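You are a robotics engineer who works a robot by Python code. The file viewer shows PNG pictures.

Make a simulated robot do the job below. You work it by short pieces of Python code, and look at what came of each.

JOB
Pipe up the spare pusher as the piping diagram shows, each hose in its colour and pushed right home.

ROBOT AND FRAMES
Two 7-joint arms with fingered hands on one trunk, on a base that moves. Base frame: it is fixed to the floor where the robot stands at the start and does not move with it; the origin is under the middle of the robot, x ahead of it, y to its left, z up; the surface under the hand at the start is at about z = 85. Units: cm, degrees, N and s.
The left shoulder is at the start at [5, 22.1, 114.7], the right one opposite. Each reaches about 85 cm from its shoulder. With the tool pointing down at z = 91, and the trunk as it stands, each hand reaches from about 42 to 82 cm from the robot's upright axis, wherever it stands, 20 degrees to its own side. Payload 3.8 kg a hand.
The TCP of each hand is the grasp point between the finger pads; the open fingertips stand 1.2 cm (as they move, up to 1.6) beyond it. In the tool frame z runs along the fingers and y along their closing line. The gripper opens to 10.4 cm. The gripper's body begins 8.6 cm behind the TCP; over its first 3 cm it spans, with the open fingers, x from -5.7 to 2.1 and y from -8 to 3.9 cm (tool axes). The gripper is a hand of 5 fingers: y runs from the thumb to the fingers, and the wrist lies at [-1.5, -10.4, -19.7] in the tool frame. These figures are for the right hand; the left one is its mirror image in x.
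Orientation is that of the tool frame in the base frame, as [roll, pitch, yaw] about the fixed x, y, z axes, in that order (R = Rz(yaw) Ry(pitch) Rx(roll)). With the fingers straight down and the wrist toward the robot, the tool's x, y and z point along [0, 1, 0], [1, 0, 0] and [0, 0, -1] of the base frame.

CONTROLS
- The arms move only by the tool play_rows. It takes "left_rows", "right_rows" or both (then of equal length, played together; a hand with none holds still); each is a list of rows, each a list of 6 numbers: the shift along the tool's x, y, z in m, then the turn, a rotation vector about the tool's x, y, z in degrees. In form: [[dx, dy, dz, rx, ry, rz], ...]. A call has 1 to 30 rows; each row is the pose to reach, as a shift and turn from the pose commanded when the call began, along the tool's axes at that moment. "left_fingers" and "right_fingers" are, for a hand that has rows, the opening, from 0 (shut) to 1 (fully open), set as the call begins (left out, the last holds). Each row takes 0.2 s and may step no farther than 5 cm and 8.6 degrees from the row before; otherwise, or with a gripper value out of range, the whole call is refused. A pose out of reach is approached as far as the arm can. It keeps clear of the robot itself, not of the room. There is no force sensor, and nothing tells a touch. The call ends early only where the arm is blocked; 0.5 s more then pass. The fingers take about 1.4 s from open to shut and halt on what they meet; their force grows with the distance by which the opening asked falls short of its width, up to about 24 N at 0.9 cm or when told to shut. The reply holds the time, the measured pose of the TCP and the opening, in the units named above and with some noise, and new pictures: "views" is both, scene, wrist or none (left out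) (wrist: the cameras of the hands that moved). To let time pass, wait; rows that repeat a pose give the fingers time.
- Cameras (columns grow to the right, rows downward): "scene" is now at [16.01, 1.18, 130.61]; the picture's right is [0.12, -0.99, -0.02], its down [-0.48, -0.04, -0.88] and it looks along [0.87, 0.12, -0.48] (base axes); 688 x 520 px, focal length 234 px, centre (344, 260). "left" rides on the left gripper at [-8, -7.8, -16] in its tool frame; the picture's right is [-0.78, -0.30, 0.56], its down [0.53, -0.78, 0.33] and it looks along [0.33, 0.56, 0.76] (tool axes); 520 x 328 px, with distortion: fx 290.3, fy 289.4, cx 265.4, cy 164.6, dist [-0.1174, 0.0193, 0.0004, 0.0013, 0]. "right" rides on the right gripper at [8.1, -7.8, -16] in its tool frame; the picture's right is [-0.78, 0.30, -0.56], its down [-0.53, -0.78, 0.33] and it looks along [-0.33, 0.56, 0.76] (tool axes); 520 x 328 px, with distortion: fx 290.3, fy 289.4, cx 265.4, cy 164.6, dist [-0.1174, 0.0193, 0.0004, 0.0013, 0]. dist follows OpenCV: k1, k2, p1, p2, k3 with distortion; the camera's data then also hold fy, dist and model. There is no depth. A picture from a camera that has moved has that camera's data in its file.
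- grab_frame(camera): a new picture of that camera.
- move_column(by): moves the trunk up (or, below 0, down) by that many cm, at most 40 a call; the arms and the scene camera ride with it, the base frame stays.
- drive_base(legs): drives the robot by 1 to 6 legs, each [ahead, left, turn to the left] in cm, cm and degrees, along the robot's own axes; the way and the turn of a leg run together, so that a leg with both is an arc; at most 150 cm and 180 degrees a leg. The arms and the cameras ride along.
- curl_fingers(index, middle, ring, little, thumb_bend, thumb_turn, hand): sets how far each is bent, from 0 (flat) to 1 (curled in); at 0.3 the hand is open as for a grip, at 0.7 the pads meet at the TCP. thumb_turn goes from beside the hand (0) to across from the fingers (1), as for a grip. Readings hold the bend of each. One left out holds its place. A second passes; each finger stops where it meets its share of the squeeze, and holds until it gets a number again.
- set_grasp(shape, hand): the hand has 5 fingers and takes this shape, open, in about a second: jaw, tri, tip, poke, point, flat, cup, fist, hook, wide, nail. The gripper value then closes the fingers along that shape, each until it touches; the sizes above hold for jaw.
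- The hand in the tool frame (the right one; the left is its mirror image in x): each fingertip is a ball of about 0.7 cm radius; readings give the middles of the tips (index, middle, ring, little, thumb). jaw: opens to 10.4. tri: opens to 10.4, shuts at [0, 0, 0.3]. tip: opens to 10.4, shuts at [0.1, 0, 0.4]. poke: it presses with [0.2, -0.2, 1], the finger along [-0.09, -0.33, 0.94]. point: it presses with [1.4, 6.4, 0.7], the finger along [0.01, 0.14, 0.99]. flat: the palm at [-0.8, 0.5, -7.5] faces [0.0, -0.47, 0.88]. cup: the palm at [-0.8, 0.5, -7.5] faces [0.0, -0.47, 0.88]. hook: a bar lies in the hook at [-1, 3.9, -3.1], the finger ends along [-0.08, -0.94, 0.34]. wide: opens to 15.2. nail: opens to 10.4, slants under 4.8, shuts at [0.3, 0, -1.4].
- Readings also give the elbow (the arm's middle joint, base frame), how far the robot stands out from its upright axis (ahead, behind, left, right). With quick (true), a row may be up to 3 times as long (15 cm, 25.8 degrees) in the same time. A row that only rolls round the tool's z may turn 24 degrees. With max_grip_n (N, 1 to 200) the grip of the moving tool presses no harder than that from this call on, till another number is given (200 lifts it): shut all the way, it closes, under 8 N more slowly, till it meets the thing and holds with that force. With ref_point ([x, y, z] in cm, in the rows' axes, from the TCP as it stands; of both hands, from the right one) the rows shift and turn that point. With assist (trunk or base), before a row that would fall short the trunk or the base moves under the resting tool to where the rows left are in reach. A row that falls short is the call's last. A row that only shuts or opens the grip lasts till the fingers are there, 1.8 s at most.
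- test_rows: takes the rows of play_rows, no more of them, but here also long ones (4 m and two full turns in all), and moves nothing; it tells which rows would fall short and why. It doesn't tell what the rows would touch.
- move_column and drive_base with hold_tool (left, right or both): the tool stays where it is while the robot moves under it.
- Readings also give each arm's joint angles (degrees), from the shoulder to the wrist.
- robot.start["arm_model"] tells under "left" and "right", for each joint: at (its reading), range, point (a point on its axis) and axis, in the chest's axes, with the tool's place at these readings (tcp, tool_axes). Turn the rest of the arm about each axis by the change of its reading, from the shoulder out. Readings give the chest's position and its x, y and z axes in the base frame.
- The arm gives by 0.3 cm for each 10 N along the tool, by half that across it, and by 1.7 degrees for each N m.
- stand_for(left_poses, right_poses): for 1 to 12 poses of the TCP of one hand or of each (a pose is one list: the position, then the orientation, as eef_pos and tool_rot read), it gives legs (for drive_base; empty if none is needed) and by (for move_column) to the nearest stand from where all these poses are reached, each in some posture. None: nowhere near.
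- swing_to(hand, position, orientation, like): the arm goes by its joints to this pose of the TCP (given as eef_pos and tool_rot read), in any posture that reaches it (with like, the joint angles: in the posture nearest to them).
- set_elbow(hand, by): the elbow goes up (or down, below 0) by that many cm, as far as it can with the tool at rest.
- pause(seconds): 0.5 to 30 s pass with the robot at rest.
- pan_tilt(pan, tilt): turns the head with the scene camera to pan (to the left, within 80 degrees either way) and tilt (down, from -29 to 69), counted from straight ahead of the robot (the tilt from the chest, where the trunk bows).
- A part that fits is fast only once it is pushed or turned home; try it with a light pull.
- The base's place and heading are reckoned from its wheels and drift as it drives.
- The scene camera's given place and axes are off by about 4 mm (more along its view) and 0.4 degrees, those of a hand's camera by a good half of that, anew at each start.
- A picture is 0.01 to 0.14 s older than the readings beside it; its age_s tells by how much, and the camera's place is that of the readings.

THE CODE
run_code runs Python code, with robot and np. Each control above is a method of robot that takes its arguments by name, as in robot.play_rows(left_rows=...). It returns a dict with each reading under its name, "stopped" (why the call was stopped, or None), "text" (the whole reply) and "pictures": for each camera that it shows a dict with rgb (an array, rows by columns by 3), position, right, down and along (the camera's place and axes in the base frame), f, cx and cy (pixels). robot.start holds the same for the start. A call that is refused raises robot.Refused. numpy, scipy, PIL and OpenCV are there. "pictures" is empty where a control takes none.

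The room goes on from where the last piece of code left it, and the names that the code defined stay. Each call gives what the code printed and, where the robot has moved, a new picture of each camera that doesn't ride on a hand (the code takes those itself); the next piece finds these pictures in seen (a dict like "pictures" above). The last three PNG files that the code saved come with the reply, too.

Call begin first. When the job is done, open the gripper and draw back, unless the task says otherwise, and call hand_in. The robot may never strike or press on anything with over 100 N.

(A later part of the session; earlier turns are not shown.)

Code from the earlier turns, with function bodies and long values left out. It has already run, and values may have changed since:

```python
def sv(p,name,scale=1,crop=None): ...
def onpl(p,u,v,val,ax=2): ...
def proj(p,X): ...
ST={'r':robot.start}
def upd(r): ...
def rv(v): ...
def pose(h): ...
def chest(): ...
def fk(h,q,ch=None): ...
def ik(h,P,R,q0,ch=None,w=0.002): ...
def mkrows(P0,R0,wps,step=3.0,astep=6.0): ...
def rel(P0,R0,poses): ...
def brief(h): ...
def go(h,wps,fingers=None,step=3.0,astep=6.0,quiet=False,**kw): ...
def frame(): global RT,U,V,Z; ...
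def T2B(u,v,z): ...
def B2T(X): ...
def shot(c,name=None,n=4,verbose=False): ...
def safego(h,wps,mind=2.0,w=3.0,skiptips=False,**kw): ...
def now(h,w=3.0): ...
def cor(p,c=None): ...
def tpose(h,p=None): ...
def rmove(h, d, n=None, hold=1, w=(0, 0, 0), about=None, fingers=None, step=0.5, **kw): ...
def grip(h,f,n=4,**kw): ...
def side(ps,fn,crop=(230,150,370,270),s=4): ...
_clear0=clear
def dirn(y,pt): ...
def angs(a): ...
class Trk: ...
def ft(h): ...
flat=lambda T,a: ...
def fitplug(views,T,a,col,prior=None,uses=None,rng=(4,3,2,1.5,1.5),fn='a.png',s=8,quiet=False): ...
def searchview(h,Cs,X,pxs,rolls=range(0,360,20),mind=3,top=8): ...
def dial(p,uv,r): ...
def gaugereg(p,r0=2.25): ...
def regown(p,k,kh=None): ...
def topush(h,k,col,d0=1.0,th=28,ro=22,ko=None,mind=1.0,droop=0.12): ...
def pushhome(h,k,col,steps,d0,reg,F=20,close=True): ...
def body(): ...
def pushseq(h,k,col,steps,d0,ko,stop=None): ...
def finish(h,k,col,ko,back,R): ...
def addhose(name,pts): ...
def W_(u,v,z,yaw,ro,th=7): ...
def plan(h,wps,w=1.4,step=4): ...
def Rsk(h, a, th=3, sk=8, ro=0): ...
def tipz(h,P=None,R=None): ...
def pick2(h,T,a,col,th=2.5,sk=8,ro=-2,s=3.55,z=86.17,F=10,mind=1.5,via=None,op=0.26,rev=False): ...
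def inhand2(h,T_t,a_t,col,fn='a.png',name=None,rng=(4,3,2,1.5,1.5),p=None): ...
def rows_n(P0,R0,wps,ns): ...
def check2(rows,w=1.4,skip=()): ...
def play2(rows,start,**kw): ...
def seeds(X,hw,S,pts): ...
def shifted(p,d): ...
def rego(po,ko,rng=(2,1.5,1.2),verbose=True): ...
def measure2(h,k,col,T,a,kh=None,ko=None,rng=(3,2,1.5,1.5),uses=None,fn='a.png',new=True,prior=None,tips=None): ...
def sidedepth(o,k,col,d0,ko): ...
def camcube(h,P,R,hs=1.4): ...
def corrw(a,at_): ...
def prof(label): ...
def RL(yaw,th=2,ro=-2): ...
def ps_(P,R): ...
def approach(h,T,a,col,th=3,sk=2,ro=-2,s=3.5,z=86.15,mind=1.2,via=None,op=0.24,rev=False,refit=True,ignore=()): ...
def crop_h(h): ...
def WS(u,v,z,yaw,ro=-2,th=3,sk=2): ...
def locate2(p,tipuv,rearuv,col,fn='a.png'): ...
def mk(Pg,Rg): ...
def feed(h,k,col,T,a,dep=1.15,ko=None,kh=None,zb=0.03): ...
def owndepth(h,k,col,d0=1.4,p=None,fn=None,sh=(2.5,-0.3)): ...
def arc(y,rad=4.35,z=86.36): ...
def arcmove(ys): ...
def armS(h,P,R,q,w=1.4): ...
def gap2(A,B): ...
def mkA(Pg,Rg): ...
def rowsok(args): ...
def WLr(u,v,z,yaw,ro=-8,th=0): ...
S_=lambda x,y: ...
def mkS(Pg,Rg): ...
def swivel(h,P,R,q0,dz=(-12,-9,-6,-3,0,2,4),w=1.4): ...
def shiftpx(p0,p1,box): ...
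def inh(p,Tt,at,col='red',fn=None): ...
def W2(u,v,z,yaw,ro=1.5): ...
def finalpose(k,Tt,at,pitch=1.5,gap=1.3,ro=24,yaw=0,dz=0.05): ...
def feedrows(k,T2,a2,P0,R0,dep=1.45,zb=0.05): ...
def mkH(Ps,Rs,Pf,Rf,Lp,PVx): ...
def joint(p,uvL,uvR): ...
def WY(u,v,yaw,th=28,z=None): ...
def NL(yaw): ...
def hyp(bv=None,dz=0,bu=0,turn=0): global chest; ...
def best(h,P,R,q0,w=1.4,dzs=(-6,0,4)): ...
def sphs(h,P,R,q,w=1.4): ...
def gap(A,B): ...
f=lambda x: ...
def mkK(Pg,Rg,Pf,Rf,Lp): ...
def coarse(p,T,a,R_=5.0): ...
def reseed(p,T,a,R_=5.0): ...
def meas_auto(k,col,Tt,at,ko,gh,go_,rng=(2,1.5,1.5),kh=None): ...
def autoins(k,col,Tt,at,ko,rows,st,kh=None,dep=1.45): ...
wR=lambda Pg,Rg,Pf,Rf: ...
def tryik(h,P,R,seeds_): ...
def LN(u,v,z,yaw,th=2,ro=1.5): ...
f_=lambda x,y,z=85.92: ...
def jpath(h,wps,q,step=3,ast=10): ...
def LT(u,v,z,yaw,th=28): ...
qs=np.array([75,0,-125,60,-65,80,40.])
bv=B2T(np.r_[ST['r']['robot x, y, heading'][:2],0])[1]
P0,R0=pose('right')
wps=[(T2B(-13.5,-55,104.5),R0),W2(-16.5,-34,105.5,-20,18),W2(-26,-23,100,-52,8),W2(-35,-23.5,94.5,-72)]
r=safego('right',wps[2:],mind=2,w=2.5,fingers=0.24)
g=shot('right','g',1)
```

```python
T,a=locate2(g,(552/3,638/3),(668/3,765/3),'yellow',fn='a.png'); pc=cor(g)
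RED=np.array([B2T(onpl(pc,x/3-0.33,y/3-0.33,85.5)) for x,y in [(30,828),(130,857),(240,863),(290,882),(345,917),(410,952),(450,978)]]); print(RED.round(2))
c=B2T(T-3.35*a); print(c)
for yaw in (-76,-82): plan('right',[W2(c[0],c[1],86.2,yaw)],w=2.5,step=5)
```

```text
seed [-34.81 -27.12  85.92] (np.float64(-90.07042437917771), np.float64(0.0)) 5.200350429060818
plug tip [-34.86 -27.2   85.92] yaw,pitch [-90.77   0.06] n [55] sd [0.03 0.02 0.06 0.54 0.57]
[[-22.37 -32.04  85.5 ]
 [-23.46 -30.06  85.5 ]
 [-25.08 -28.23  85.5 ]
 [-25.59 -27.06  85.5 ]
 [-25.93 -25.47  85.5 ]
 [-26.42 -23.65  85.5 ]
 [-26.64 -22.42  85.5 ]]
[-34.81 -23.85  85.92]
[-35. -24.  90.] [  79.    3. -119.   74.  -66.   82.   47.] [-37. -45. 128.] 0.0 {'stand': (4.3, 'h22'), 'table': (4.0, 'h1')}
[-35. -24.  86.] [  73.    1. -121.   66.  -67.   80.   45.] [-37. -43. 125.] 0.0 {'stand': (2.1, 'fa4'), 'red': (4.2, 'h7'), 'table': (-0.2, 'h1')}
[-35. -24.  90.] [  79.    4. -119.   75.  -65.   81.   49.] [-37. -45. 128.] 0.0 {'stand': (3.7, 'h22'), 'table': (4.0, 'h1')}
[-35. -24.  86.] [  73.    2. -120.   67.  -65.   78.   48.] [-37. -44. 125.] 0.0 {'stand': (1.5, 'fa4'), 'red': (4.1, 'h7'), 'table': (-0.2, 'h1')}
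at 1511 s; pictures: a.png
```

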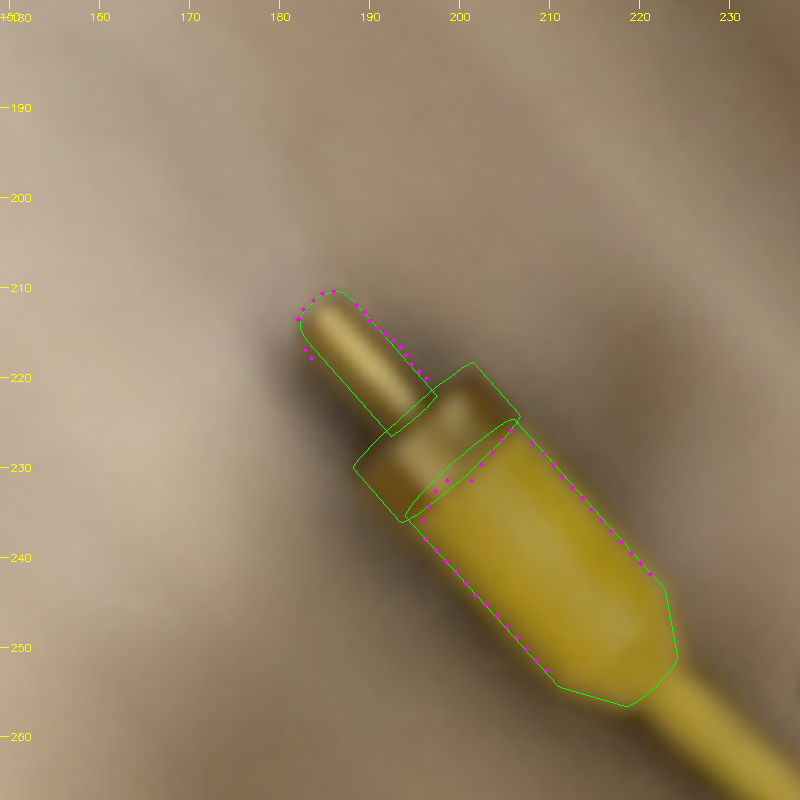

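```python
r=safego('right',[W2(c[0],c[1],92,-77),W2(c[0],c[1],88.2,-77)],mind=1.0,w=2.5,step=2); assert r
now('right',2.5); upd(robot.pause(seconds=0.5)); g=shot('right','g',1); pc=cor(g)
T=reseed(pc,T,a); T[2]=85.92
T,a=fitplug([pc],T,a,'yellow',flat,rng=(3,2,1.5,1.5)); print(tipz('right'),ft('right'))
```

```text
path: worst clearance ('table', 1.8, 'h1', 2) ik err 0.0 q end [  75.79    2.32 -120.13   70.21  -65.96   80.6    46.95]
right pos [51.77, -25.02, 87.97] rot [-178.6, -1.8, -68.9] w 2.58 q [75.3, 1.9, -119.8, 69.1, -66.0, 81.0, 46.4] elb [51.55, -45.39, 126.2] t 1512.1
  now [-34.66 -23.62  87.97] {'panel': (19.8, 'h21'), 'reg': (16.5, 'h21'), 'valve': (17.0, 'h21'), 'cyl': (21.6, 'h22'), 'stand': (2.9, 'fa4'), 'blue': (7.9, 'h7'), 'red': (4.8, 'h7'), 'table': (1.5, 'h1'), 'wall': (42.8, 'h21'), 'arm': (16.8, '21-1')}
  coarse [1.  1.5] 0.106
plug tip [-34.87 -27.14  85.93] yaw,pitch [-90.77  -0.1 ] n [52] sd [0.04 0.02 0.06 0.58 0.57]
[87.56 87.53 87.73] [[0.92, 2.05, 0.39], [0.05, -2.12, 0.31]]
at 1513 s; pictures: scene, a.png
```

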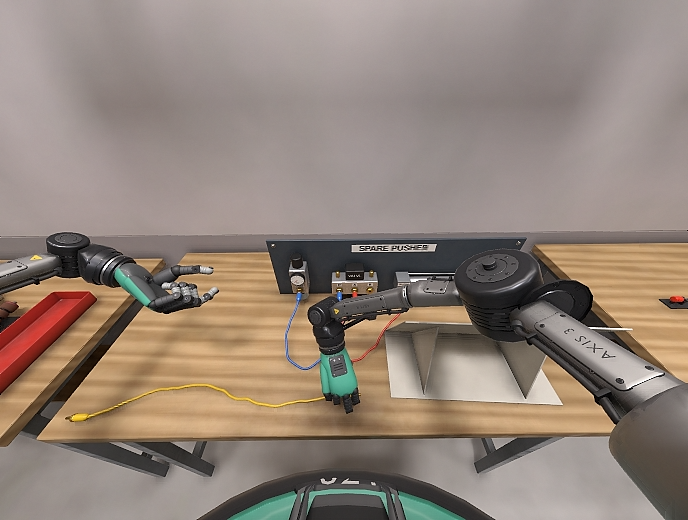

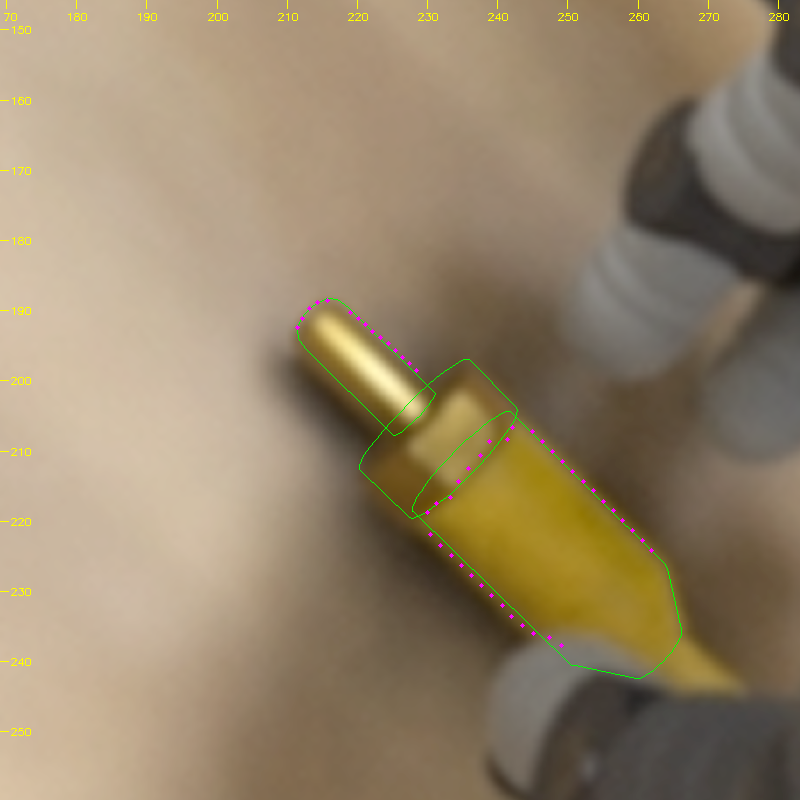

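```python
c=B2T(T-3.35*a); tk=Trk('right'); tk.to(*W2(c[0],c[1],86.25,-80)); print(tipz('right')); now('right',2.5)
grip('right',0,7,max_grip_n=6); rmove('right',[0,0,-0.12]); print(tipz('right'))
g=shot('right','g',1); pc=cor(g); P,R=tpose('right',g)
T=reseed(pc,P+R@np.array([3.35,0,0.45]),R@np.array([1,0,0.03])); T[2]=85.92
T,a=fitplug([pc],T,dirn(-82,0),'yellow',flat,rng=(3,2,1.5,1.5)); Tt,at=R.T@(T-P),R.T@a; print(Tt,at)
```

```text
to [-34.83 -23.8   86.25] meas-target [-0.01  0.02  0.06] [ 0.18 -0.07  0.02] [-0.02  0.27 -0.01] w 2.58
[85.91 85.87 86.04]
  now [-34.65 -23.86  86.27] {'panel': (19.5, 'h21'), 'reg': (16.1, 'h21'), 'valve': (16.1, 'h21'), 'cyl': (20.9, 'h22'), 'stand': (1.4, 'fa4'), 'blue': (7.4, 'h8'), 'red': (4.0, 'h7'), 'table': (-0.2, 'h1'), 'wall': (42.5, 'h21'), 'arm': (18.0, '21-0')}
grip 1.08 [0.66, 0.68, 1.0, 1.0, 0.64, 1.0] [[0.88, 1.07, 0.37], [-0.88, 1.0, 0.41], [0.01, -1.62, 0.27]]
rmove right asked [ 0.    0.   -0.12] got [-0.01  0.01 -0.03] rot [ 0.01  0.   -0.01] at [-34.85 -23.76  86.29] w 1.02
[85.93 85.83 86.05]
  coarse [-1.  1.] 0.106
plug tip [-34.14 -27.1   85.93] yaw,pitch [-81.9    0.01] n [43] sd [0.04 0.02 0.06 0.55 0.57]
[3.4  0.01 0.47] [1.   0.07 0.03]
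at 1517 s; pictures: scene, a.png
```

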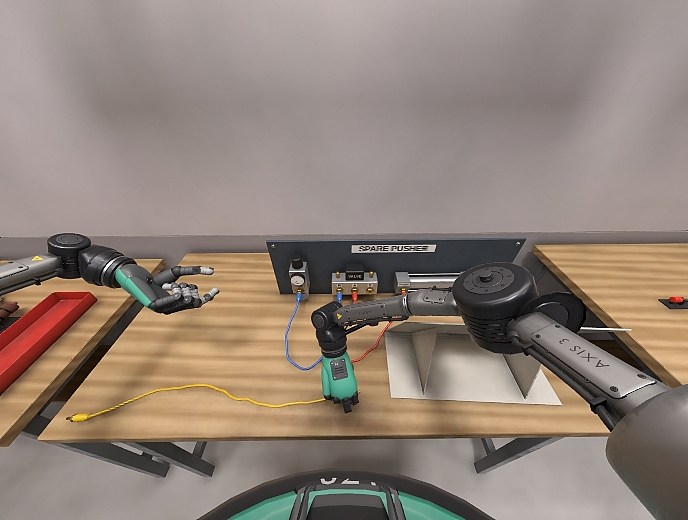

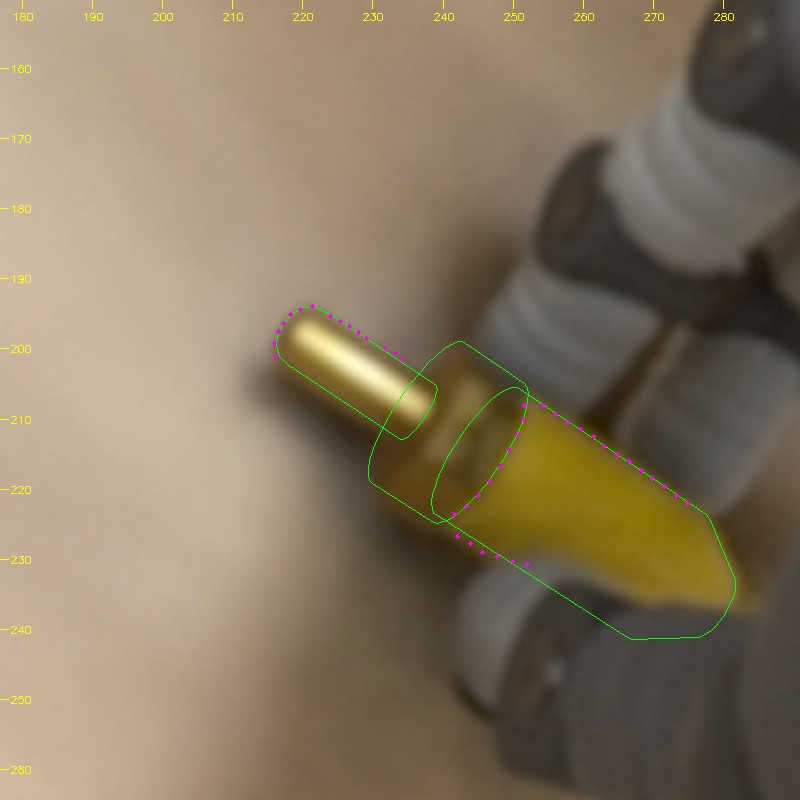

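```python
q0=np.array(ST['r']['right_joint angles']); Ct=Tt-3.4*at; print(Ct)
def onP(u,v,z,yaw,ro,pitch=0):
    R=Rsk('right',dirn(yaw,0),2,0,ro); R=rv(corrw(R@at,dirn(yaw,pitch)))@R
    return T2B(u,v,z)-R@Ct,R
for ro in (1.5,6,10):
  for (u,v) in [(-26.1,-24.8),(-26.35,-23.8)]:
    P,R=onP(u,v,86.45,-77,ro); q,e,ea=ik('right',P,R,q0,w=0.01); c=_clear0('right',P,R,1.4,q,False)
    print(ro,u,v,'err',round(e+ea,2),q.round(0),B2T(fk('right',q)[2][3]).round(0),c['stand'],c['valve'],c['table'])
P,R=onP(-26.2,-24.3,86.45,-77,5); swivel('right',P,R,q0,dz=(-2,0,1,2,3))
P0,R0=tpose('right'); rows=rel(P0,R0,mkrows(P0,R0,[(P0+[0,0,1.5],R0),(P+[0,0,1.0],R),(P,R)],2,4)); print(robot.test_rows(right_rows=rows)['text'][:600])
```

```text
[ 0.01 -0.22  0.36]
1.5 -26.1 -24.8 err 0.11 [  69.   -9. -118.   35.  -68.   91.   26.] [-39. -38. 123.] (3.1, 'fa3') (9.1, 'h21') (0.4, 'h1')
1.5 -26.35 -23.8 err 0.13 [  68.  -11. -118.   33.  -68.   92.   26.] [-39. -37. 123.] (3.6, 'fa3') (9.4, 'h21') (0.4, 'h1')
6 -26.1 -24.8 err 0.05 [  72.   -4. -118.   47.  -70.   85.   32.] [-38. -41. 125.] (3.1, 'fa4') (10.8, 'h21') (0.3, 'h1')
6 -26.35 -23.8 err 0.05 [  71.   -6. -118.   45.  -69.   85.   32.] [-38. -40. 124.] (3.5, 'fa3') (11.1, 'h21') (0.3, 'h1')
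10 -26.1 -24.8 err 0.02 [  74.   -1. -119.   55.  -72.   80.   36.] [-38. -43. 125.] (2.8, 'fa4') (12.3, 'h21') (0.1, 'h1')
10 -26.35 -23.8 err 0.02 [  73.   -2. -119.   54.  -72.   80.   37.] [-38. -42. 125.] (3.3, 'fa4') (12.6, 'h21') (0.1, 'h1')
[  65.   -4. -105.   43.  -83.   92.   32.] [-39.1 -40.7 122.3] (2.0, 'fa3') (13.0, 'h21')
[  71.   -6. -118.   43.  -69.   87.   31.] [-38.4 -39.9 124.3] (3.3, 'fa3') (13.0, 'h21')
[  73.   -8. -125.   43.  -61.   84.   30.] [-38.1 -39.3 125.3] (4.0, 'fa3') (13.0, 'h21')
[  76.  -10. -133.   43.  -53.   82.   28.] [-38.  -38.5 126.3] (4.7, 'fa4') (13.0, 'h21')
[  79.  -13. -141.   43.  -44.   79.   26.] [-37.9 -37.5 127.3] (5.4, 'fa4') (13.0, 'h21')
every row is in reach
right fingertips at the last pose, as now bent (base frame): [[59.5, -26.2, 86.2], [58.9, -24.5, 86.1], [59.1, -22.4, 93.1], [58.5, -21.3, 93.6], [61.6, -24.3, 86.5]]
at 1517 s; pictures: scene
```

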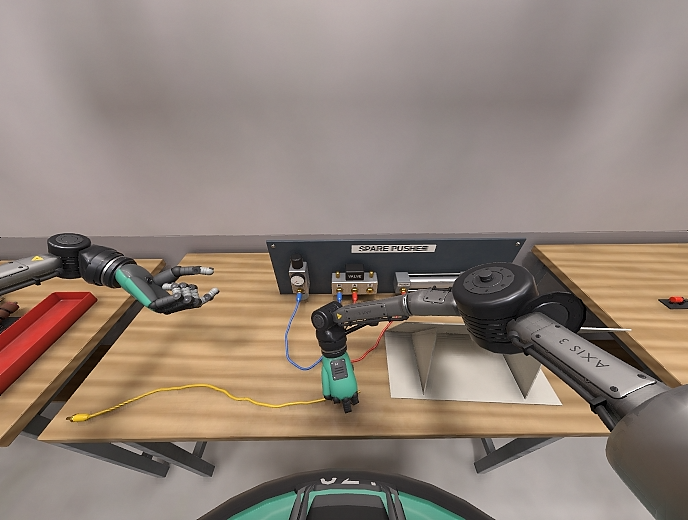

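```python
g0=g; grip('right',0,2,max_grip_n=8)
tk=Trk('right'); P0,R0=tpose('right')
P,R=onP(-26.25,-24.2,87.1,-77,4)
r=go('right',[(P0+[0,0,1.5],R0),(P+[0,0,0.4],R),(P,R)],step=1.5,astep=3); now('right',1.4)
g=shot('right','g',1); side([g0,g],'a.png',(190,150,330,280),5); P1,R1=tpose('right',g); print(B2T(P1+R1@Ct),inh(g,Tt,at,'yellow'),ft('right'))
```

```text
grip 0.96 [0.67, 0.68, 1.0, 1.0, 0.64, 1.0] [[0.88, 1.07, 0.37], [-0.88, 1.0, 0.41], [0.01, -1.62, 0.27]]
right pos [59.91, -24.73, 87.28] rot [-175.7, -2.6, -67.0] w 0.92 q [67.0, -4.8, -108.5, 43.3, -78.7, 91.2, 32.1] elb [49.4, -41.98, 123.2] t 1519.6
  now [-26.54 -24.21  87.28] {'panel': (12.9, 'h21'), 'reg': (10.4, 'h21'), 'valve': (10.7, 'h21'), 'cyl': (16.0, 'h22'), 'stand': (2.8, 'fa3'), 'blue': (3.3, 'h7'), 'red': (-0.4, 'h2'), 'table': (0.8, 'h1'), 'wall': (35.9, 'h21'), 'arm': (17.8, '21-0')}
[-26.5  -24.12  86.89] (array([217.03, 197.72, 244.56, 215.24, 269.28, 230.8 ]), array([ 3.4 , -0.09,  0.47]), array([1.  , 0.05, 0.03])) [[0.96, 1.01, 0.41], [0.01, -1.62, 0.27]]
at 1520 s; pictures: scene, a.png
```

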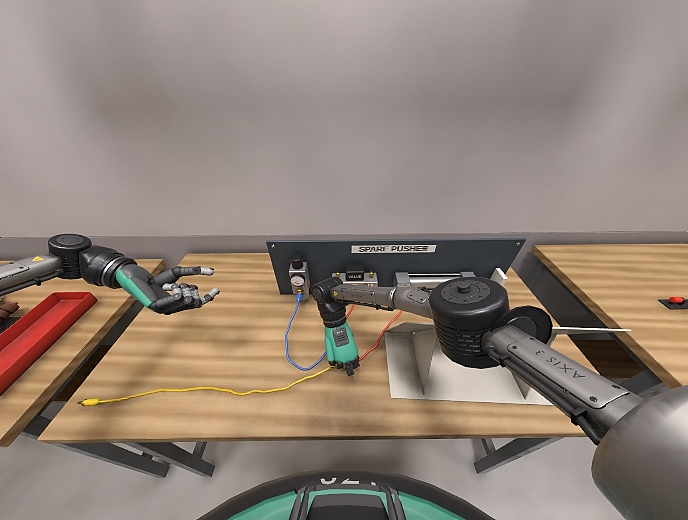

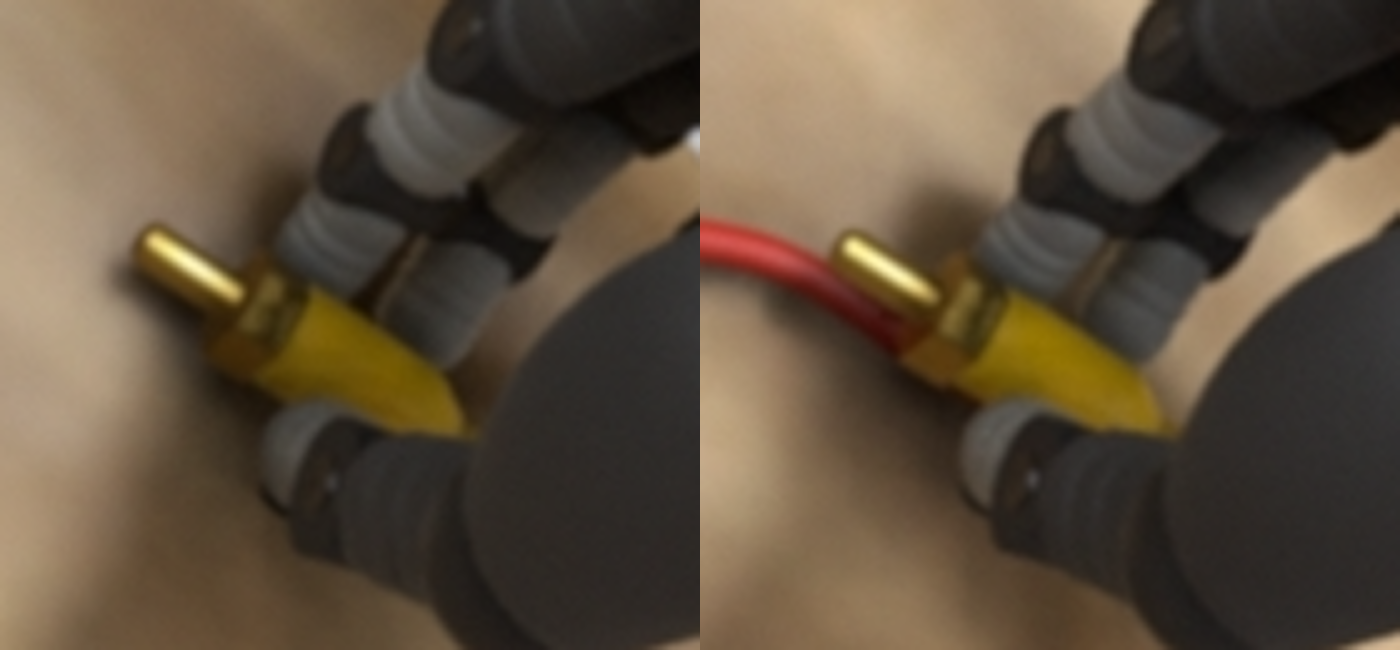

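```python
pc=cor(g); H=np.array([onpl(pc,190+(x-700)/5-0.4,150+y/5-0.4,85.5) for x,y in [(720,240),(790,262),(850,305),(885,328)]]); print(B2T(H).round(2))
_,T1,a1=inh(g,Tt,at,'yellow'); Tw,aw=P1+R1@T1,R1@a1; n=np.cross(Z,aw); n/=np.linalg.norm(n)
print('plug',B2T(Tw),angs(aw)); print('red rel plug: s,lat',[(round(float((Tw-h)@aw),2),round(float((h-Tw)@n),2)) for h in H])
print('old red',[(round(float((Tw-T2B(*h))@aw),2),round(float((T2B(*h)-Tw)@n),2)) for h in RED])
```

```text
[[-25.04 -28.38  85.5 ]
 [-25.54 -27.5   85.5 ]
 [-25.72 -26.49  85.5 ]
 [-25.85 -25.91  85.5 ]]
plug [-25.64 -27.41  86.93] (np.float64(-75.78305499482477), np.float64(0.49074306295901493))
red rel plug: s,lat [(-1.08, 0.33), (-0.11, 0.07), (0.92, 0.14), (1.51, 0.16)]
old red [(-5.29, 2.03), (-3.09, 1.45), (-0.93, 0.33), (0.34, 0.13), (1.96, 0.19), (3.84, 0.16), (5.09, 0.25)]
at 1520 s; pictures: none, as the robot has not moved
```

```python
rmove('right',0.12*n+np.array([0,0,-0.35]),step=0.2); seq=[shot('right',n=1)]
def rep(p):
    P,R=tpose('right',p); px,T1,a1=inh(p,Tt,at,'yellow'); print('  z',round(P[2],2),px,T1,a1,np.array(ST['r']['right_fingertips'])[[0,1,4]].tolist())
rep(seq[-1])
grip('right',0,2,max_grip_n=2)
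for dz in (0.25,0.25):
    rmove('right',[0,0,-dz],step=0.13); seq.append(shot('right',n=1)); rep(seq[-1])
side(seq,'a.png',(200,160,310,270),5)
```

```text
rmove right asked [ 0.12  0.03 -0.35] got [ 0.32  0.15 -0.21] rot [ 0.14  0.02 -0.08] at [-26.43 -24.02  87.02] w 0.93
  z 87.02 [217.04 197.82 244.6  215.29 269.34 230.81] [ 3.4  -0.09  0.47] [1.   0.05 0.03] [[0.96, 1.01, 0.41], [-0.88, 1.0, 0.41], [0.01, -1.62, 0.27]]
grip 0.88 [0.66, 0.67, 1.0, 1.0, 0.64, 1.0] [[0.77, 1.08, 0.47], [-0.88, 1.0, 0.41], [0.14, -1.65, 0.35]]
rmove right asked [ 0.    0.   -0.25] got [-0.2  -0.12 -0.27] rot [-0.1  -0.01  0.06] at [-26.63 -24.12  86.76] w 0.94
  z 86.76 [216.54 197.57 244.11 215.1  268.86 230.67] [ 3.43 -0.09  0.47] [1.   0.05 0.03] [[0.87, 1.12, 0.56], [-0.93, 1.12, 0.42], [0.14, -1.65, 0.35]]
rmove right asked [ 0.    0.   -0.25] got [ 0.13 -0.08 -0.13] rot [0.01 0.09 0.02] at [-26.51 -24.18  86.62] w 0.97
  z 86.62 [216.68 197.32 244.2  214.92 268.92 230.55] [ 3.43 -0.07  0.47] [1.   0.05 0.03] [[0.87, 1.12, 0.56], [-0.93, 1.12, 0.42], [0.14, -1.65, 0.35]]
at 1524 s; pictures: scene, a.png
```

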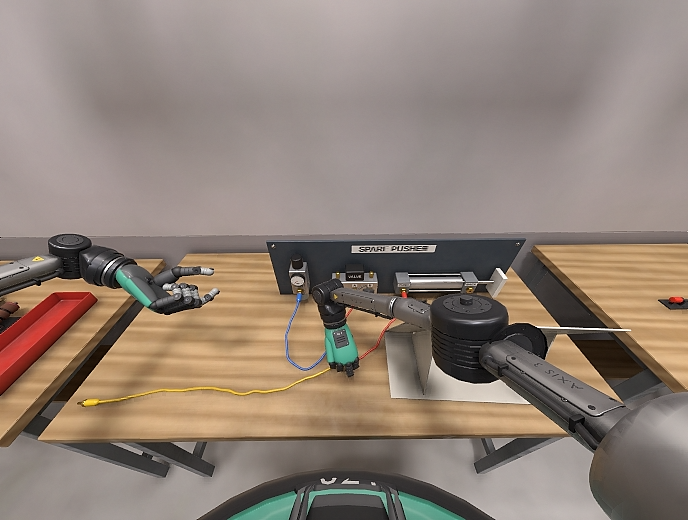

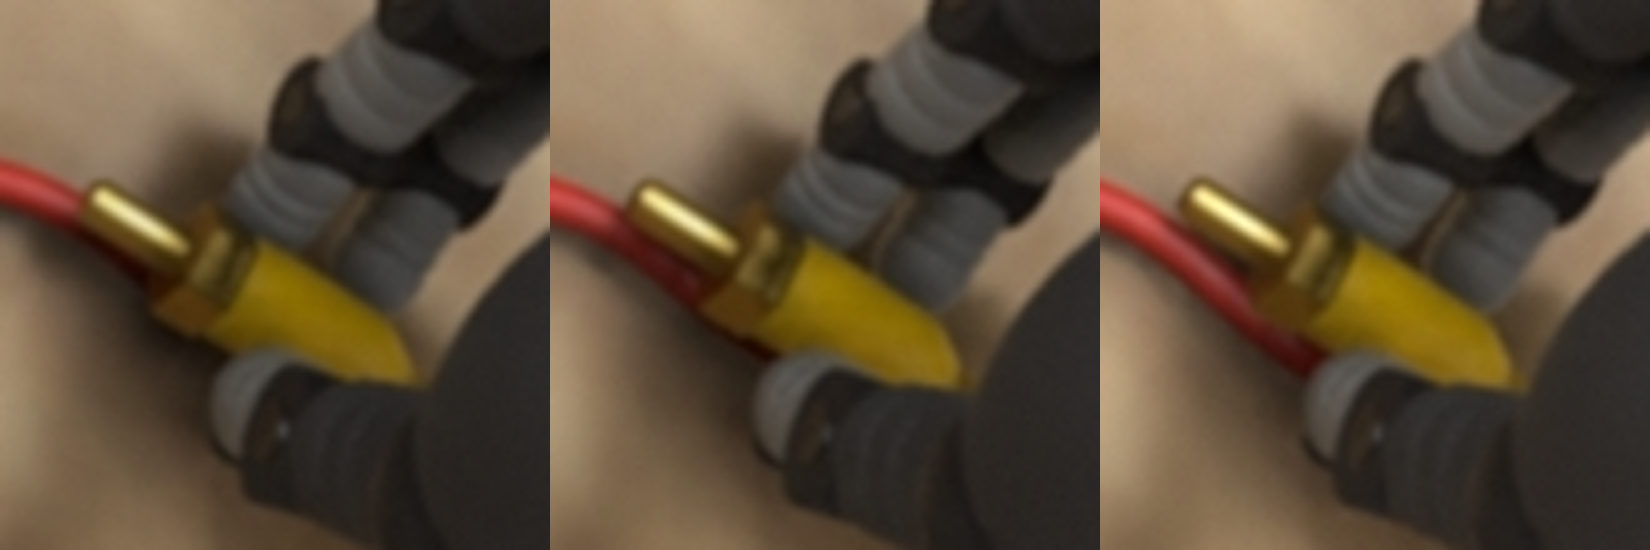

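```python
now('right',1.4); brief('right'); print(ST['r']['chest position'] if 'chest position' in ST['r'] else [k for k in ST['r']])
g=seq[-1]; pc=cor(g); P1,R1=tpose('right',g); H=np.array([onpl(pc,200+(x-1100)/5-0.4,160+y/5-0.4,85.5) for x,y in [(1110,200),(1170,243),(1220,293),(1290,352)]]); print(B2T(H).round(2))
_,T1,a1=inh(g,Tt,at,'yellow'); Tw,aw=P1+R1@T1,R1@a1; n=np.cross(Z,aw); n/=np.linalg.norm(n)
print('plug',B2T(Tw),angs(aw)); print('red rel plug: s,lat',[(round(float((Tw-h)@aw),2),round(float((h-Tw)@n),2)) for h in H]); print(tipz('right'))
```

```text
now [-26.64 -24.14  86.5 ] {'panel': (13.0, 'h21'), 'reg': (10.3, 'h21'), 'valve': (10.3, 'h21'), 'cyl': (15.7, 'h22'), 'stand': (1.7, 'fa3'), 'blue': (3.1, 'h7'), 'red': (-0.3, 'h2'), 'table': (0.0, 'h1'), 'wall': (36.0, 'h21'), 'arm': (18.0, '21-0')}
right pos [59.8, -24.67, 86.5] rot [-175.8, -2.5, -67.0] w 0.97 q [61.5, -4.8, -97.4, 40.9, -90.9, 95.0, 31.3] elb [48.27, -42.0, 121.22] t 1523.5
[17.95, -27.83, 135.36]
[[-24.88 -27.97  85.5 ]
 [-25.06 -27.    85.5 ]
 [-25.07 -26.06  85.5 ]
 [-25.18 -24.8   85.5 ]]
plug [-25.4  -27.45  86.31] (np.float64(-75.87915747202848), np.float64(0.43741822967497235))
red rel plug: s,lat [(-0.63, 0.38), (0.35, 0.44), (1.27, 0.67), (2.52, 0.86)]
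[86.02 86.08 86.39]
at 1524 s; pictures: none, as the robot has not moved
```

```python
grip('right',0,2,max_grip_n=5)
rmove('right',-1.6*n+np.array([0,0,0.9]),step=0.5)
upd(robot.set_elbow(hand='right',by=4)); now('right',1.4); brief('right')
g=shot('right','g',1); rep(g); sv(g,'a.png',6,(160,150,320,300))
```

```text
grip 0.9 [0.67, 0.67, 1.0, 1.0, 0.64, 1.0] [[0.91, 1.04, 0.36], [-0.79, 0.99, 0.4], [-0.02, -1.56, 0.32]]
rmove right asked [-1.55 -0.39  0.9 ] got [-1.52 -0.41  0.82] rot [ 0.14 -0.24 -0.07] at [-28.01 -24.62  87.41] w 0.88
  now [-27.97 -24.63  87.42] {'panel': (14.4, 'h21'), 'reg': (11.9, 'h21'), 'valve': (11.9, 'h21'), 'cyl': (16.8, 'h22'), 'stand': (3.1, 'fa4'), 'blue': (4.6, 'h7'), 'red': (-0.4, 'h2'), 'table': (0.9, 'h1'), 'wall': (37.4, 'h21'), 'arm': (17.9, '21-0')}
right pos [58.53, -25.3, 87.42] rot [-175.7, -2.6, -67.0] w 0.88 q [71.3, -2.3, -115.9, 51.6, -71.5, 86.6, 35.4] elb [50.6, -43.37, 124.58] t 1526.5
  z 87.39 [216.58 199.61 244.57 216.31 269.61 231.08] [ 3.38 -0.21  0.47] [1.   0.02 0.03] [[0.91, 1.04, 0.36], [-0.79, 0.99, 0.4], [-0.02, -1.56, 0.32]]
at 1527 s; pictures: scene, a.png
```

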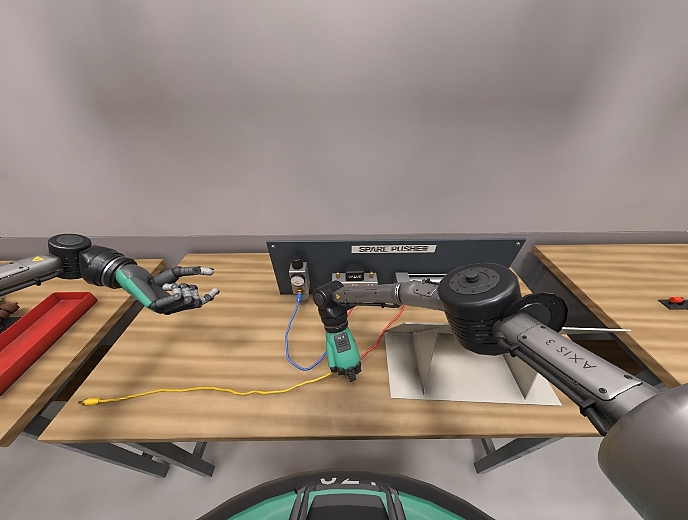

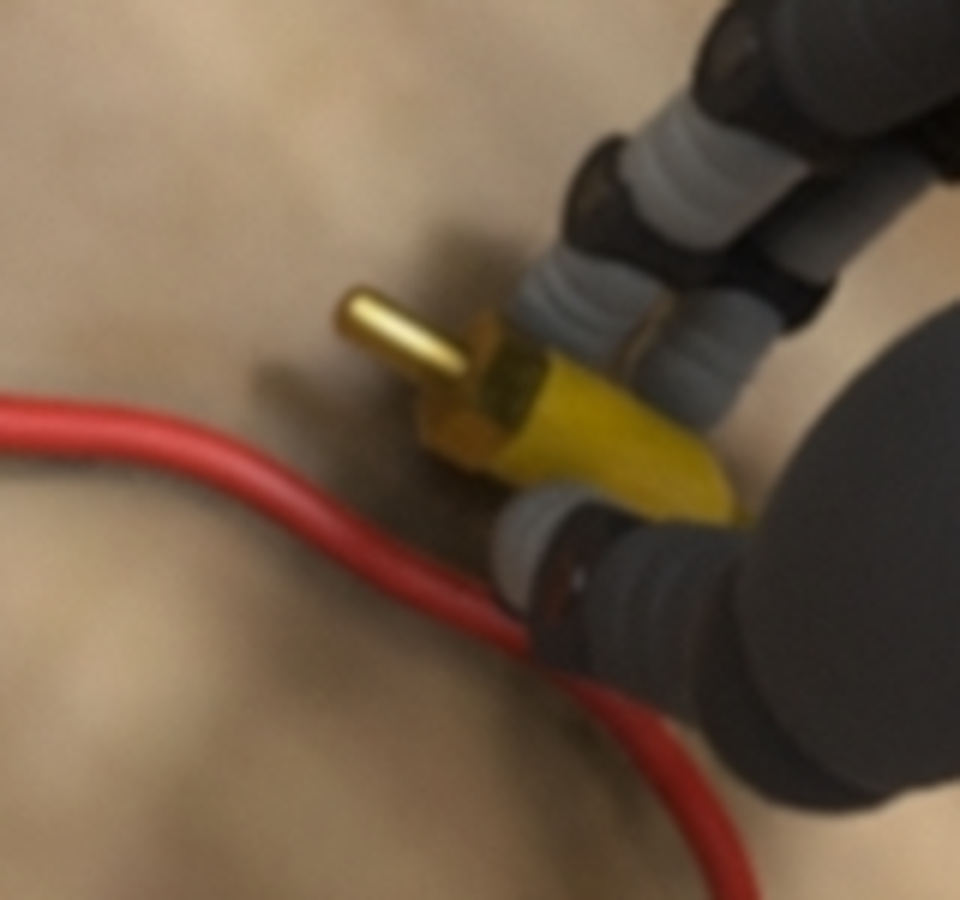

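```python
pc=cor(g); H=np.array([onpl(pc,160+x/6-0.42,150+y/6-0.42,z) for x,y,z in [(20,425,85.5),(130,435,85.5),(200,455,85.5),(280,500,85.5),(380,565,85.6),(500,625,85.75),(630,722,86.0)]]); print(B2T(H).round(2))
d=B2T(H[4])-B2T(H[2]); print(np.degrees(np.arctan2(d[1],d[0])))
_,Tt,at=inh(g,Tt,at,'yellow'); Ct=Tt-3.45*at; q0=np.array(ST['r']['right_joint angles'])
X=B2T((H[3]+H[4])/2)
for yaw in (-55,-50):
  for ro in (3,6):
    P,R=onP(X[0],X[1],86.2,yaw,ro); q,e,ea=ik('right',P,R,q0,w=0.01); c=_clear0('right',P,R,1.4,q,False)
    print(yaw,ro,'err',round(e+ea,2),q.round(0),B2T(fk('right',q)[2][3]).round(0),c['stand'],c['valve'],c['table'],{k:v for k,v in _clear0('right',P,R,1.4,None,False).items() if k=='stand'})
```

```text
[[-23.87 -29.15  85.5 ]
 [-24.61 -28.25  85.5 ]
 [-25.   -27.55  85.5 ]
 [-25.27 -26.56  85.5 ]
 [-25.52 -25.23  85.6 ]
 [-25.95 -23.74  85.75]
 [-26.12 -21.86  86.  ]]
102.56342306694022
-55 3 err 0.04 [  70.   -8. -120.   43.  -76.   90.   15.] [-38. -39. 124.] (3.5, 'fa3') (8.2, 'h22') (0.1, 'h1') {'stand': (6.7, 'h3')}
-55 6 err 0.02 [  72.   -4. -120.   50.  -77.   87.   18.] [-38. -41. 125.] (3.3, 'fa4') (9.0, 'h22') (-0.0, 'h1') {'stand': (6.6, 'h3')}
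-50 3 err 0.04 [  71.   -8. -121.   44.  -78.   90.   12.] [-38. -39. 124.] (3.8, 'fa3') (8.0, 'h22') (0.1, 'h1') {'stand': (6.6, 'h3')}
-50 6 err 0.02 [  73.   -4. -121.   51.  -79.   87.   15.] [-38. -41. 125.] (3.5, 'fa4') (8.9, 'h22') (-0.0, 'h1') {'stand': (6.5, 'h3')}
at 1527 s; pictures: none, as the robot has not moved
```

```python
tk=Trk('right'); P,R=onP(X[0],X[1],86.95,-55,3); tk.to(P,R,step=0.6,astep=3); now('right',1.4)
g=shot('right','g',1); rep(g); sv(g,'a.png',6,(160,150,320,300))
def crossing(g,Hh):
    P1,R1=tpose('right',g); _,T1,a1=inh(g,Tt,at,'yellow'); Tw,aw=P1+R1@T1,R1@a1; n=np.cross(Z,aw); n/=np.linalg.norm(n)
    print('plug',B2T(Tw),angs(aw),'red rel plug: s,lat',[(round(float((Tw-h)@aw),2),round(float((h-Tw)@n),2)) for h in Hh]); return aw,n
aw,n=crossing(g,H)
```

```text
to [-25.6  -26.12  87.29] meas-target [-0.03  0.04  0.06] [-0.03  0.02  0.05] [ 0.13  0.28 -0.07] w 0.88
  now [-25.63 -26.1   87.34] {'panel': (11.7, 'h22'), 'reg': (10.6, 'h21'), 'valve': (8.5, 'h22'), 'cyl': (15.2, 'h22'), 'stand': (2.7, 'fa3'), 'blue': (3.8, 'h7'), 'red': (-0.4, 'h1'), 'table': (0.9, 'h1'), 'wall': (34.6, 'h22'), 'arm': (17.3, '21-0')}
  z 87.35 [217.5  198.52 244.96 216.19 269.63 231.9 ] [ 3.35 -0.12  0.46] [1.   0.06 0.03] [[0.91, 1.04, 0.36], [-0.79, 0.99, 0.4], [-0.02, -1.56, 0.32]]
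plug [-23.54 -28.72  87.  ] (np.float64(-57.07377674985865), np.float64(-0.3602790654386764)) red rel plug: s,lat [(-0.19, -0.51), (0.97, -0.64), (1.77, -0.59), (2.75, -0.28), (3.99, 0.24), (5.48, 0.69), (7.16, 1.57)]
at 1529 s; pictures: scene, a.png
```

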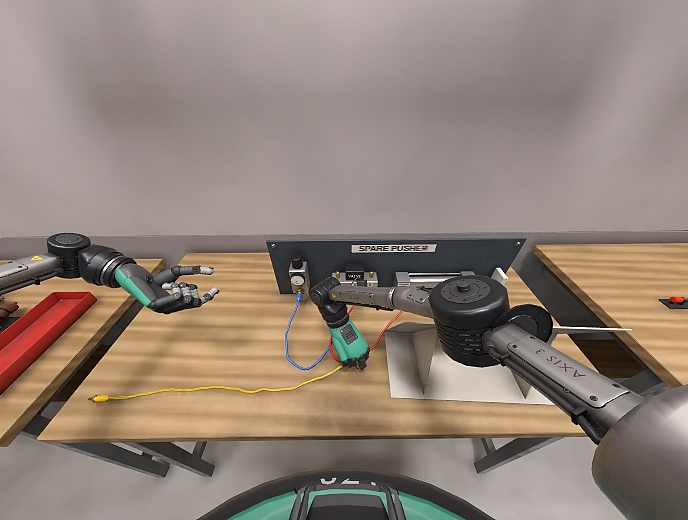

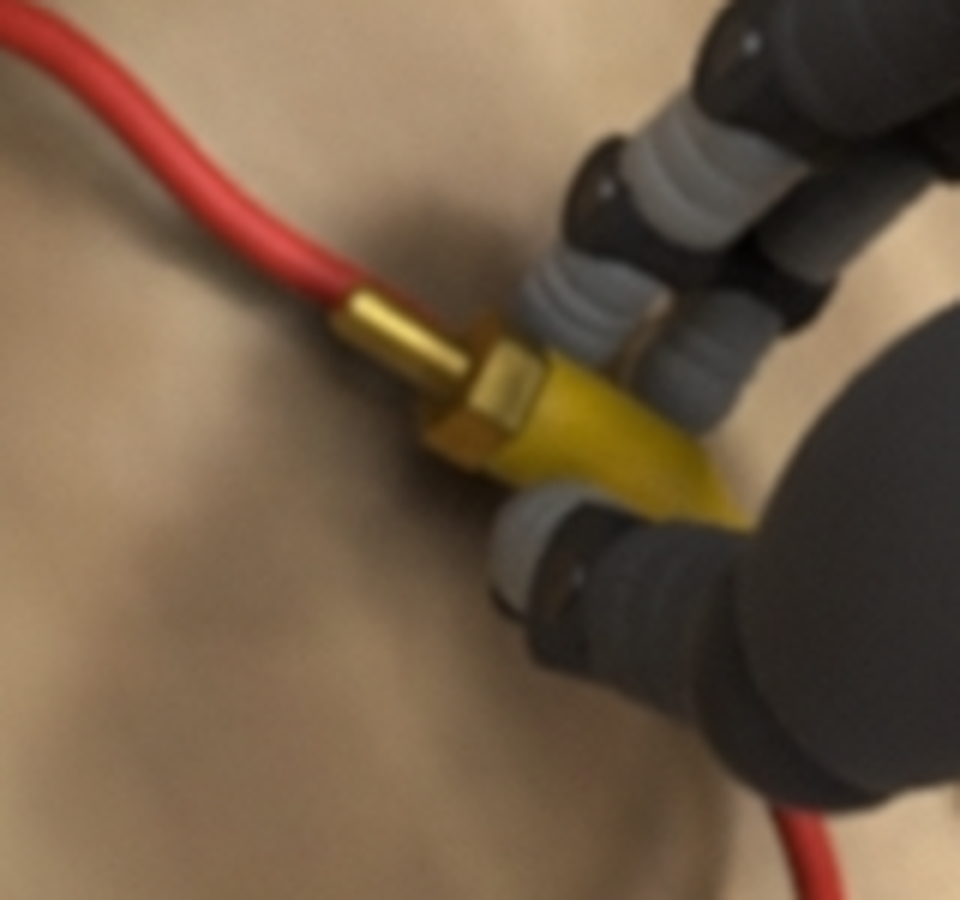

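```python
P0,R0=tk.est(); seq=[g]
tk.to(P0+[0,0,-0.5],R0,step=0.25); seq.append(shot('right',n=1)); rep(seq[-1])
grip('right',0,1,max_grip_n=2)
for dz in (0.75,1.0):
    tk.to(P0+[0,0,-dz],R0,step=0.13); seq.append(shot('right',n=1)); rep(seq[-1]); print(tipz('right'))
now('right',1.4); side(seq,'a.png',(200,170,300,270),4.5)
```

```text
to [-25.62 -26.11  86.82] meas-target [-0.18  0.02  0.04] [ 0.01 -0.03  0.01] [ 0.16  0.13 -0.13] w 0.87
  z 86.85 [217.32 199.14 245.01 216.37 269.84 231.66] [ 3.34 -0.16  0.46] [1.   0.04 0.03] [[0.91, 1.04, 0.36], [-0.79, 0.99, 0.4], [-0.02, -1.56, 0.32]]
grip 0.69 [0.67, 0.68, 1.0, 1.0, 0.66, 1.0] [[0.85, 1.01, 0.48], [-0.9, 0.96, 0.29], [-0.09, -1.68, 0.42]]
to [-25.62 -26.11  86.57] meas-target [-0.03 -0.18  0.04] [-0.08  0.   -0.04] [ 0.01  0.03 -0.11] w 1.01
  z 86.61 [216.77 199.36 244.5  216.58 269.36 231.84] [ 3.37 -0.19  0.47] [1.   0.04 0.03] [[0.91, 0.9, 0.4], [-0.9, 0.96, 0.29], [0.01, -1.74, 0.27]]
[86.19 86.24 86.43]
to [-25.62 -26.11  86.32] meas-target [-0.17  0.06  0.09] [-0.01 -0.07 -0.04] [-0.05  0.11 -0.17] w 1.02
  z 86.41 [216.34 199.78 244.17 216.91 269.11 232.08] [ 3.38 -0.23  0.47] [1.   0.03 0.03] [[0.91, 0.9, 0.4], [-0.9, 0.96, 0.29], [-0.01, -1.8, 0.34]]
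[86.   86.04 86.16]
  now [-25.63 -26.18  86.28] {'panel': (11.7, 'h22'), 'reg': (10.4, 'h21'), 'valve': (8.0, 'h22'), 'cyl': (14.7, 'h22'), 'stand': (1.6, 'fa3'), 'blue': (3.3, 'h8'), 'red': (-0.4, 'h1'), 'table': (-0.2, 'h1'), 'wall': (34.7, 'h22'), 'arm': (17.7, '21-0')}
at 1532 s; pictures: scene, a.png
```

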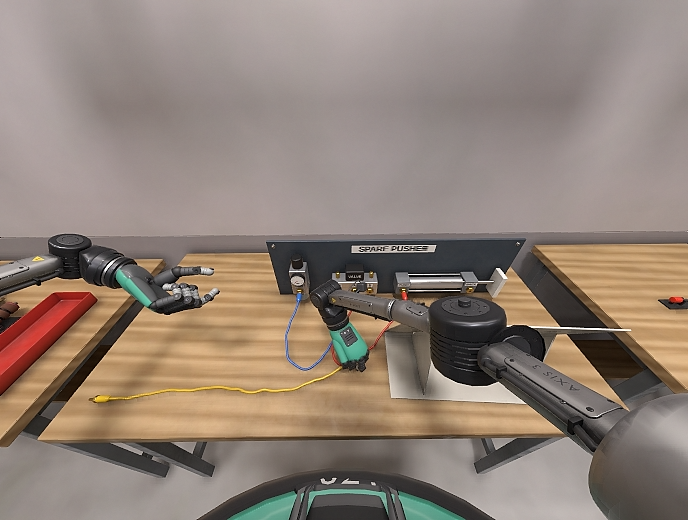

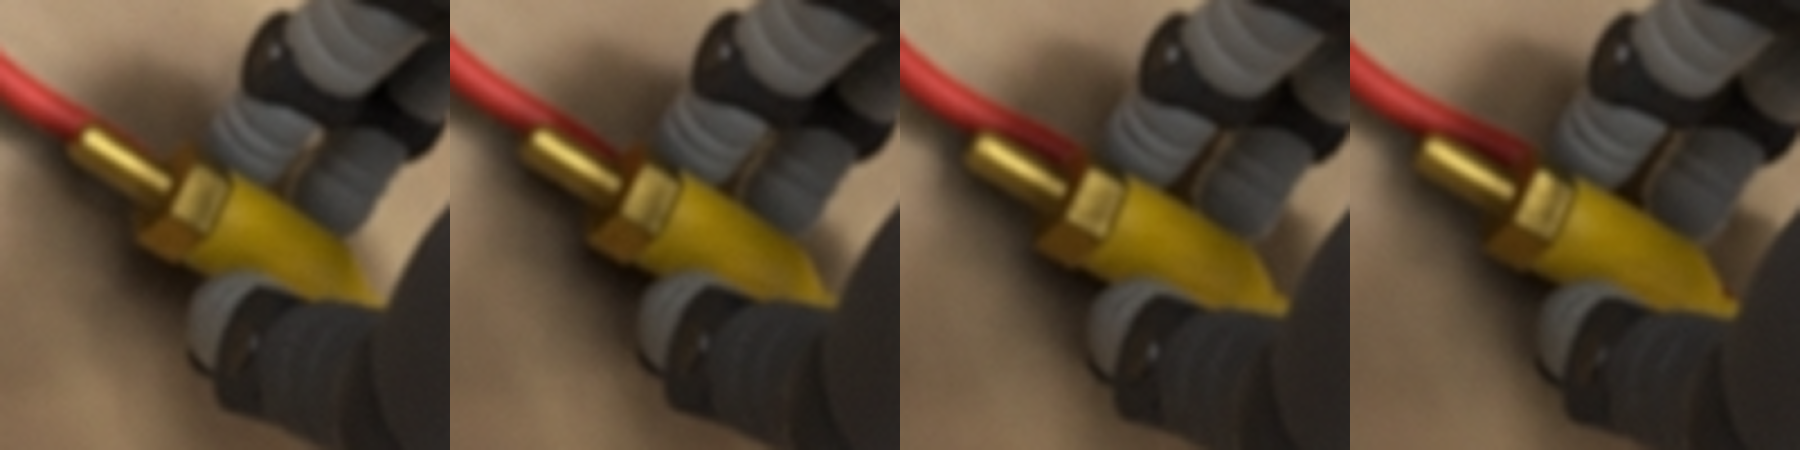

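```python
upd(robot.set_elbow(hand='right',by=5)); now('right',1.4)
seq=[shot('right',n=1)]; rep(seq[-1])
grip('right',0.165,3); seq.append(shot('right',n=1)); rep(seq[-1]); print(tipz('right')); now('right',1.4)
side(seq,'a.png',(195,170,305,270),7)
```

```text
now [-25.65 -26.21  86.27] {'panel': (11.7, 'h22'), 'reg': (10.5, 'h21'), 'valve': (8.0, 'h22'), 'cyl': (14.7, 'h22'), 'stand': (4.4, 'fa3'), 'blue': (3.3, 'h8'), 'red': (-0.4, 'h1'), 'table': (-0.2, 'h1'), 'wall': (34.7, 'h22'), 'arm': (17.7, '21-0')}
  z 86.51 [216.57 199.35 243.96 217.36 268.6  233.4 ] [ 3.38 -0.2   0.47] [1.   0.07 0.03] [[0.91, 0.9, 0.4], [-0.9, 0.87, 0.42], [-0.01, -1.8, 0.34]]
grip 1.69 [0.63, 0.64, 0.95, 0.96, 0.64, 1.0] [[0.94, 1.73, 0.36], [-0.91, 1.53, 0.28], [0.07, -1.7, 0.24]]
  z 86.2 [209.89 208.68 240.85 217.96 267.83 225.91] [ 3.53 -0.98  0.47] [ 0.98 -0.22  0.03] [[0.94, 1.73, 0.36], [-0.91, 1.53, 0.28], [0.07, -1.7, 0.24]]
[85.79 85.82 86.05]
  now [-25.6  -26.09  86.22] {'panel': (11.6, 'h22'), 'reg': (10.4, 'h21'), 'valve': (7.9, 'h22'), 'cyl': (14.7, 'h22'), 'stand': (4.6, 'fa3'), 'blue': (3.2, 'h8'), 'red': (-0.5, 'h1'), 'table': (-0.2, 'h1'), 'wall': (34.6, 'h22'), 'arm': (17.7, '21-0')}
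at 1534 s; pictures: scene, a.png
```

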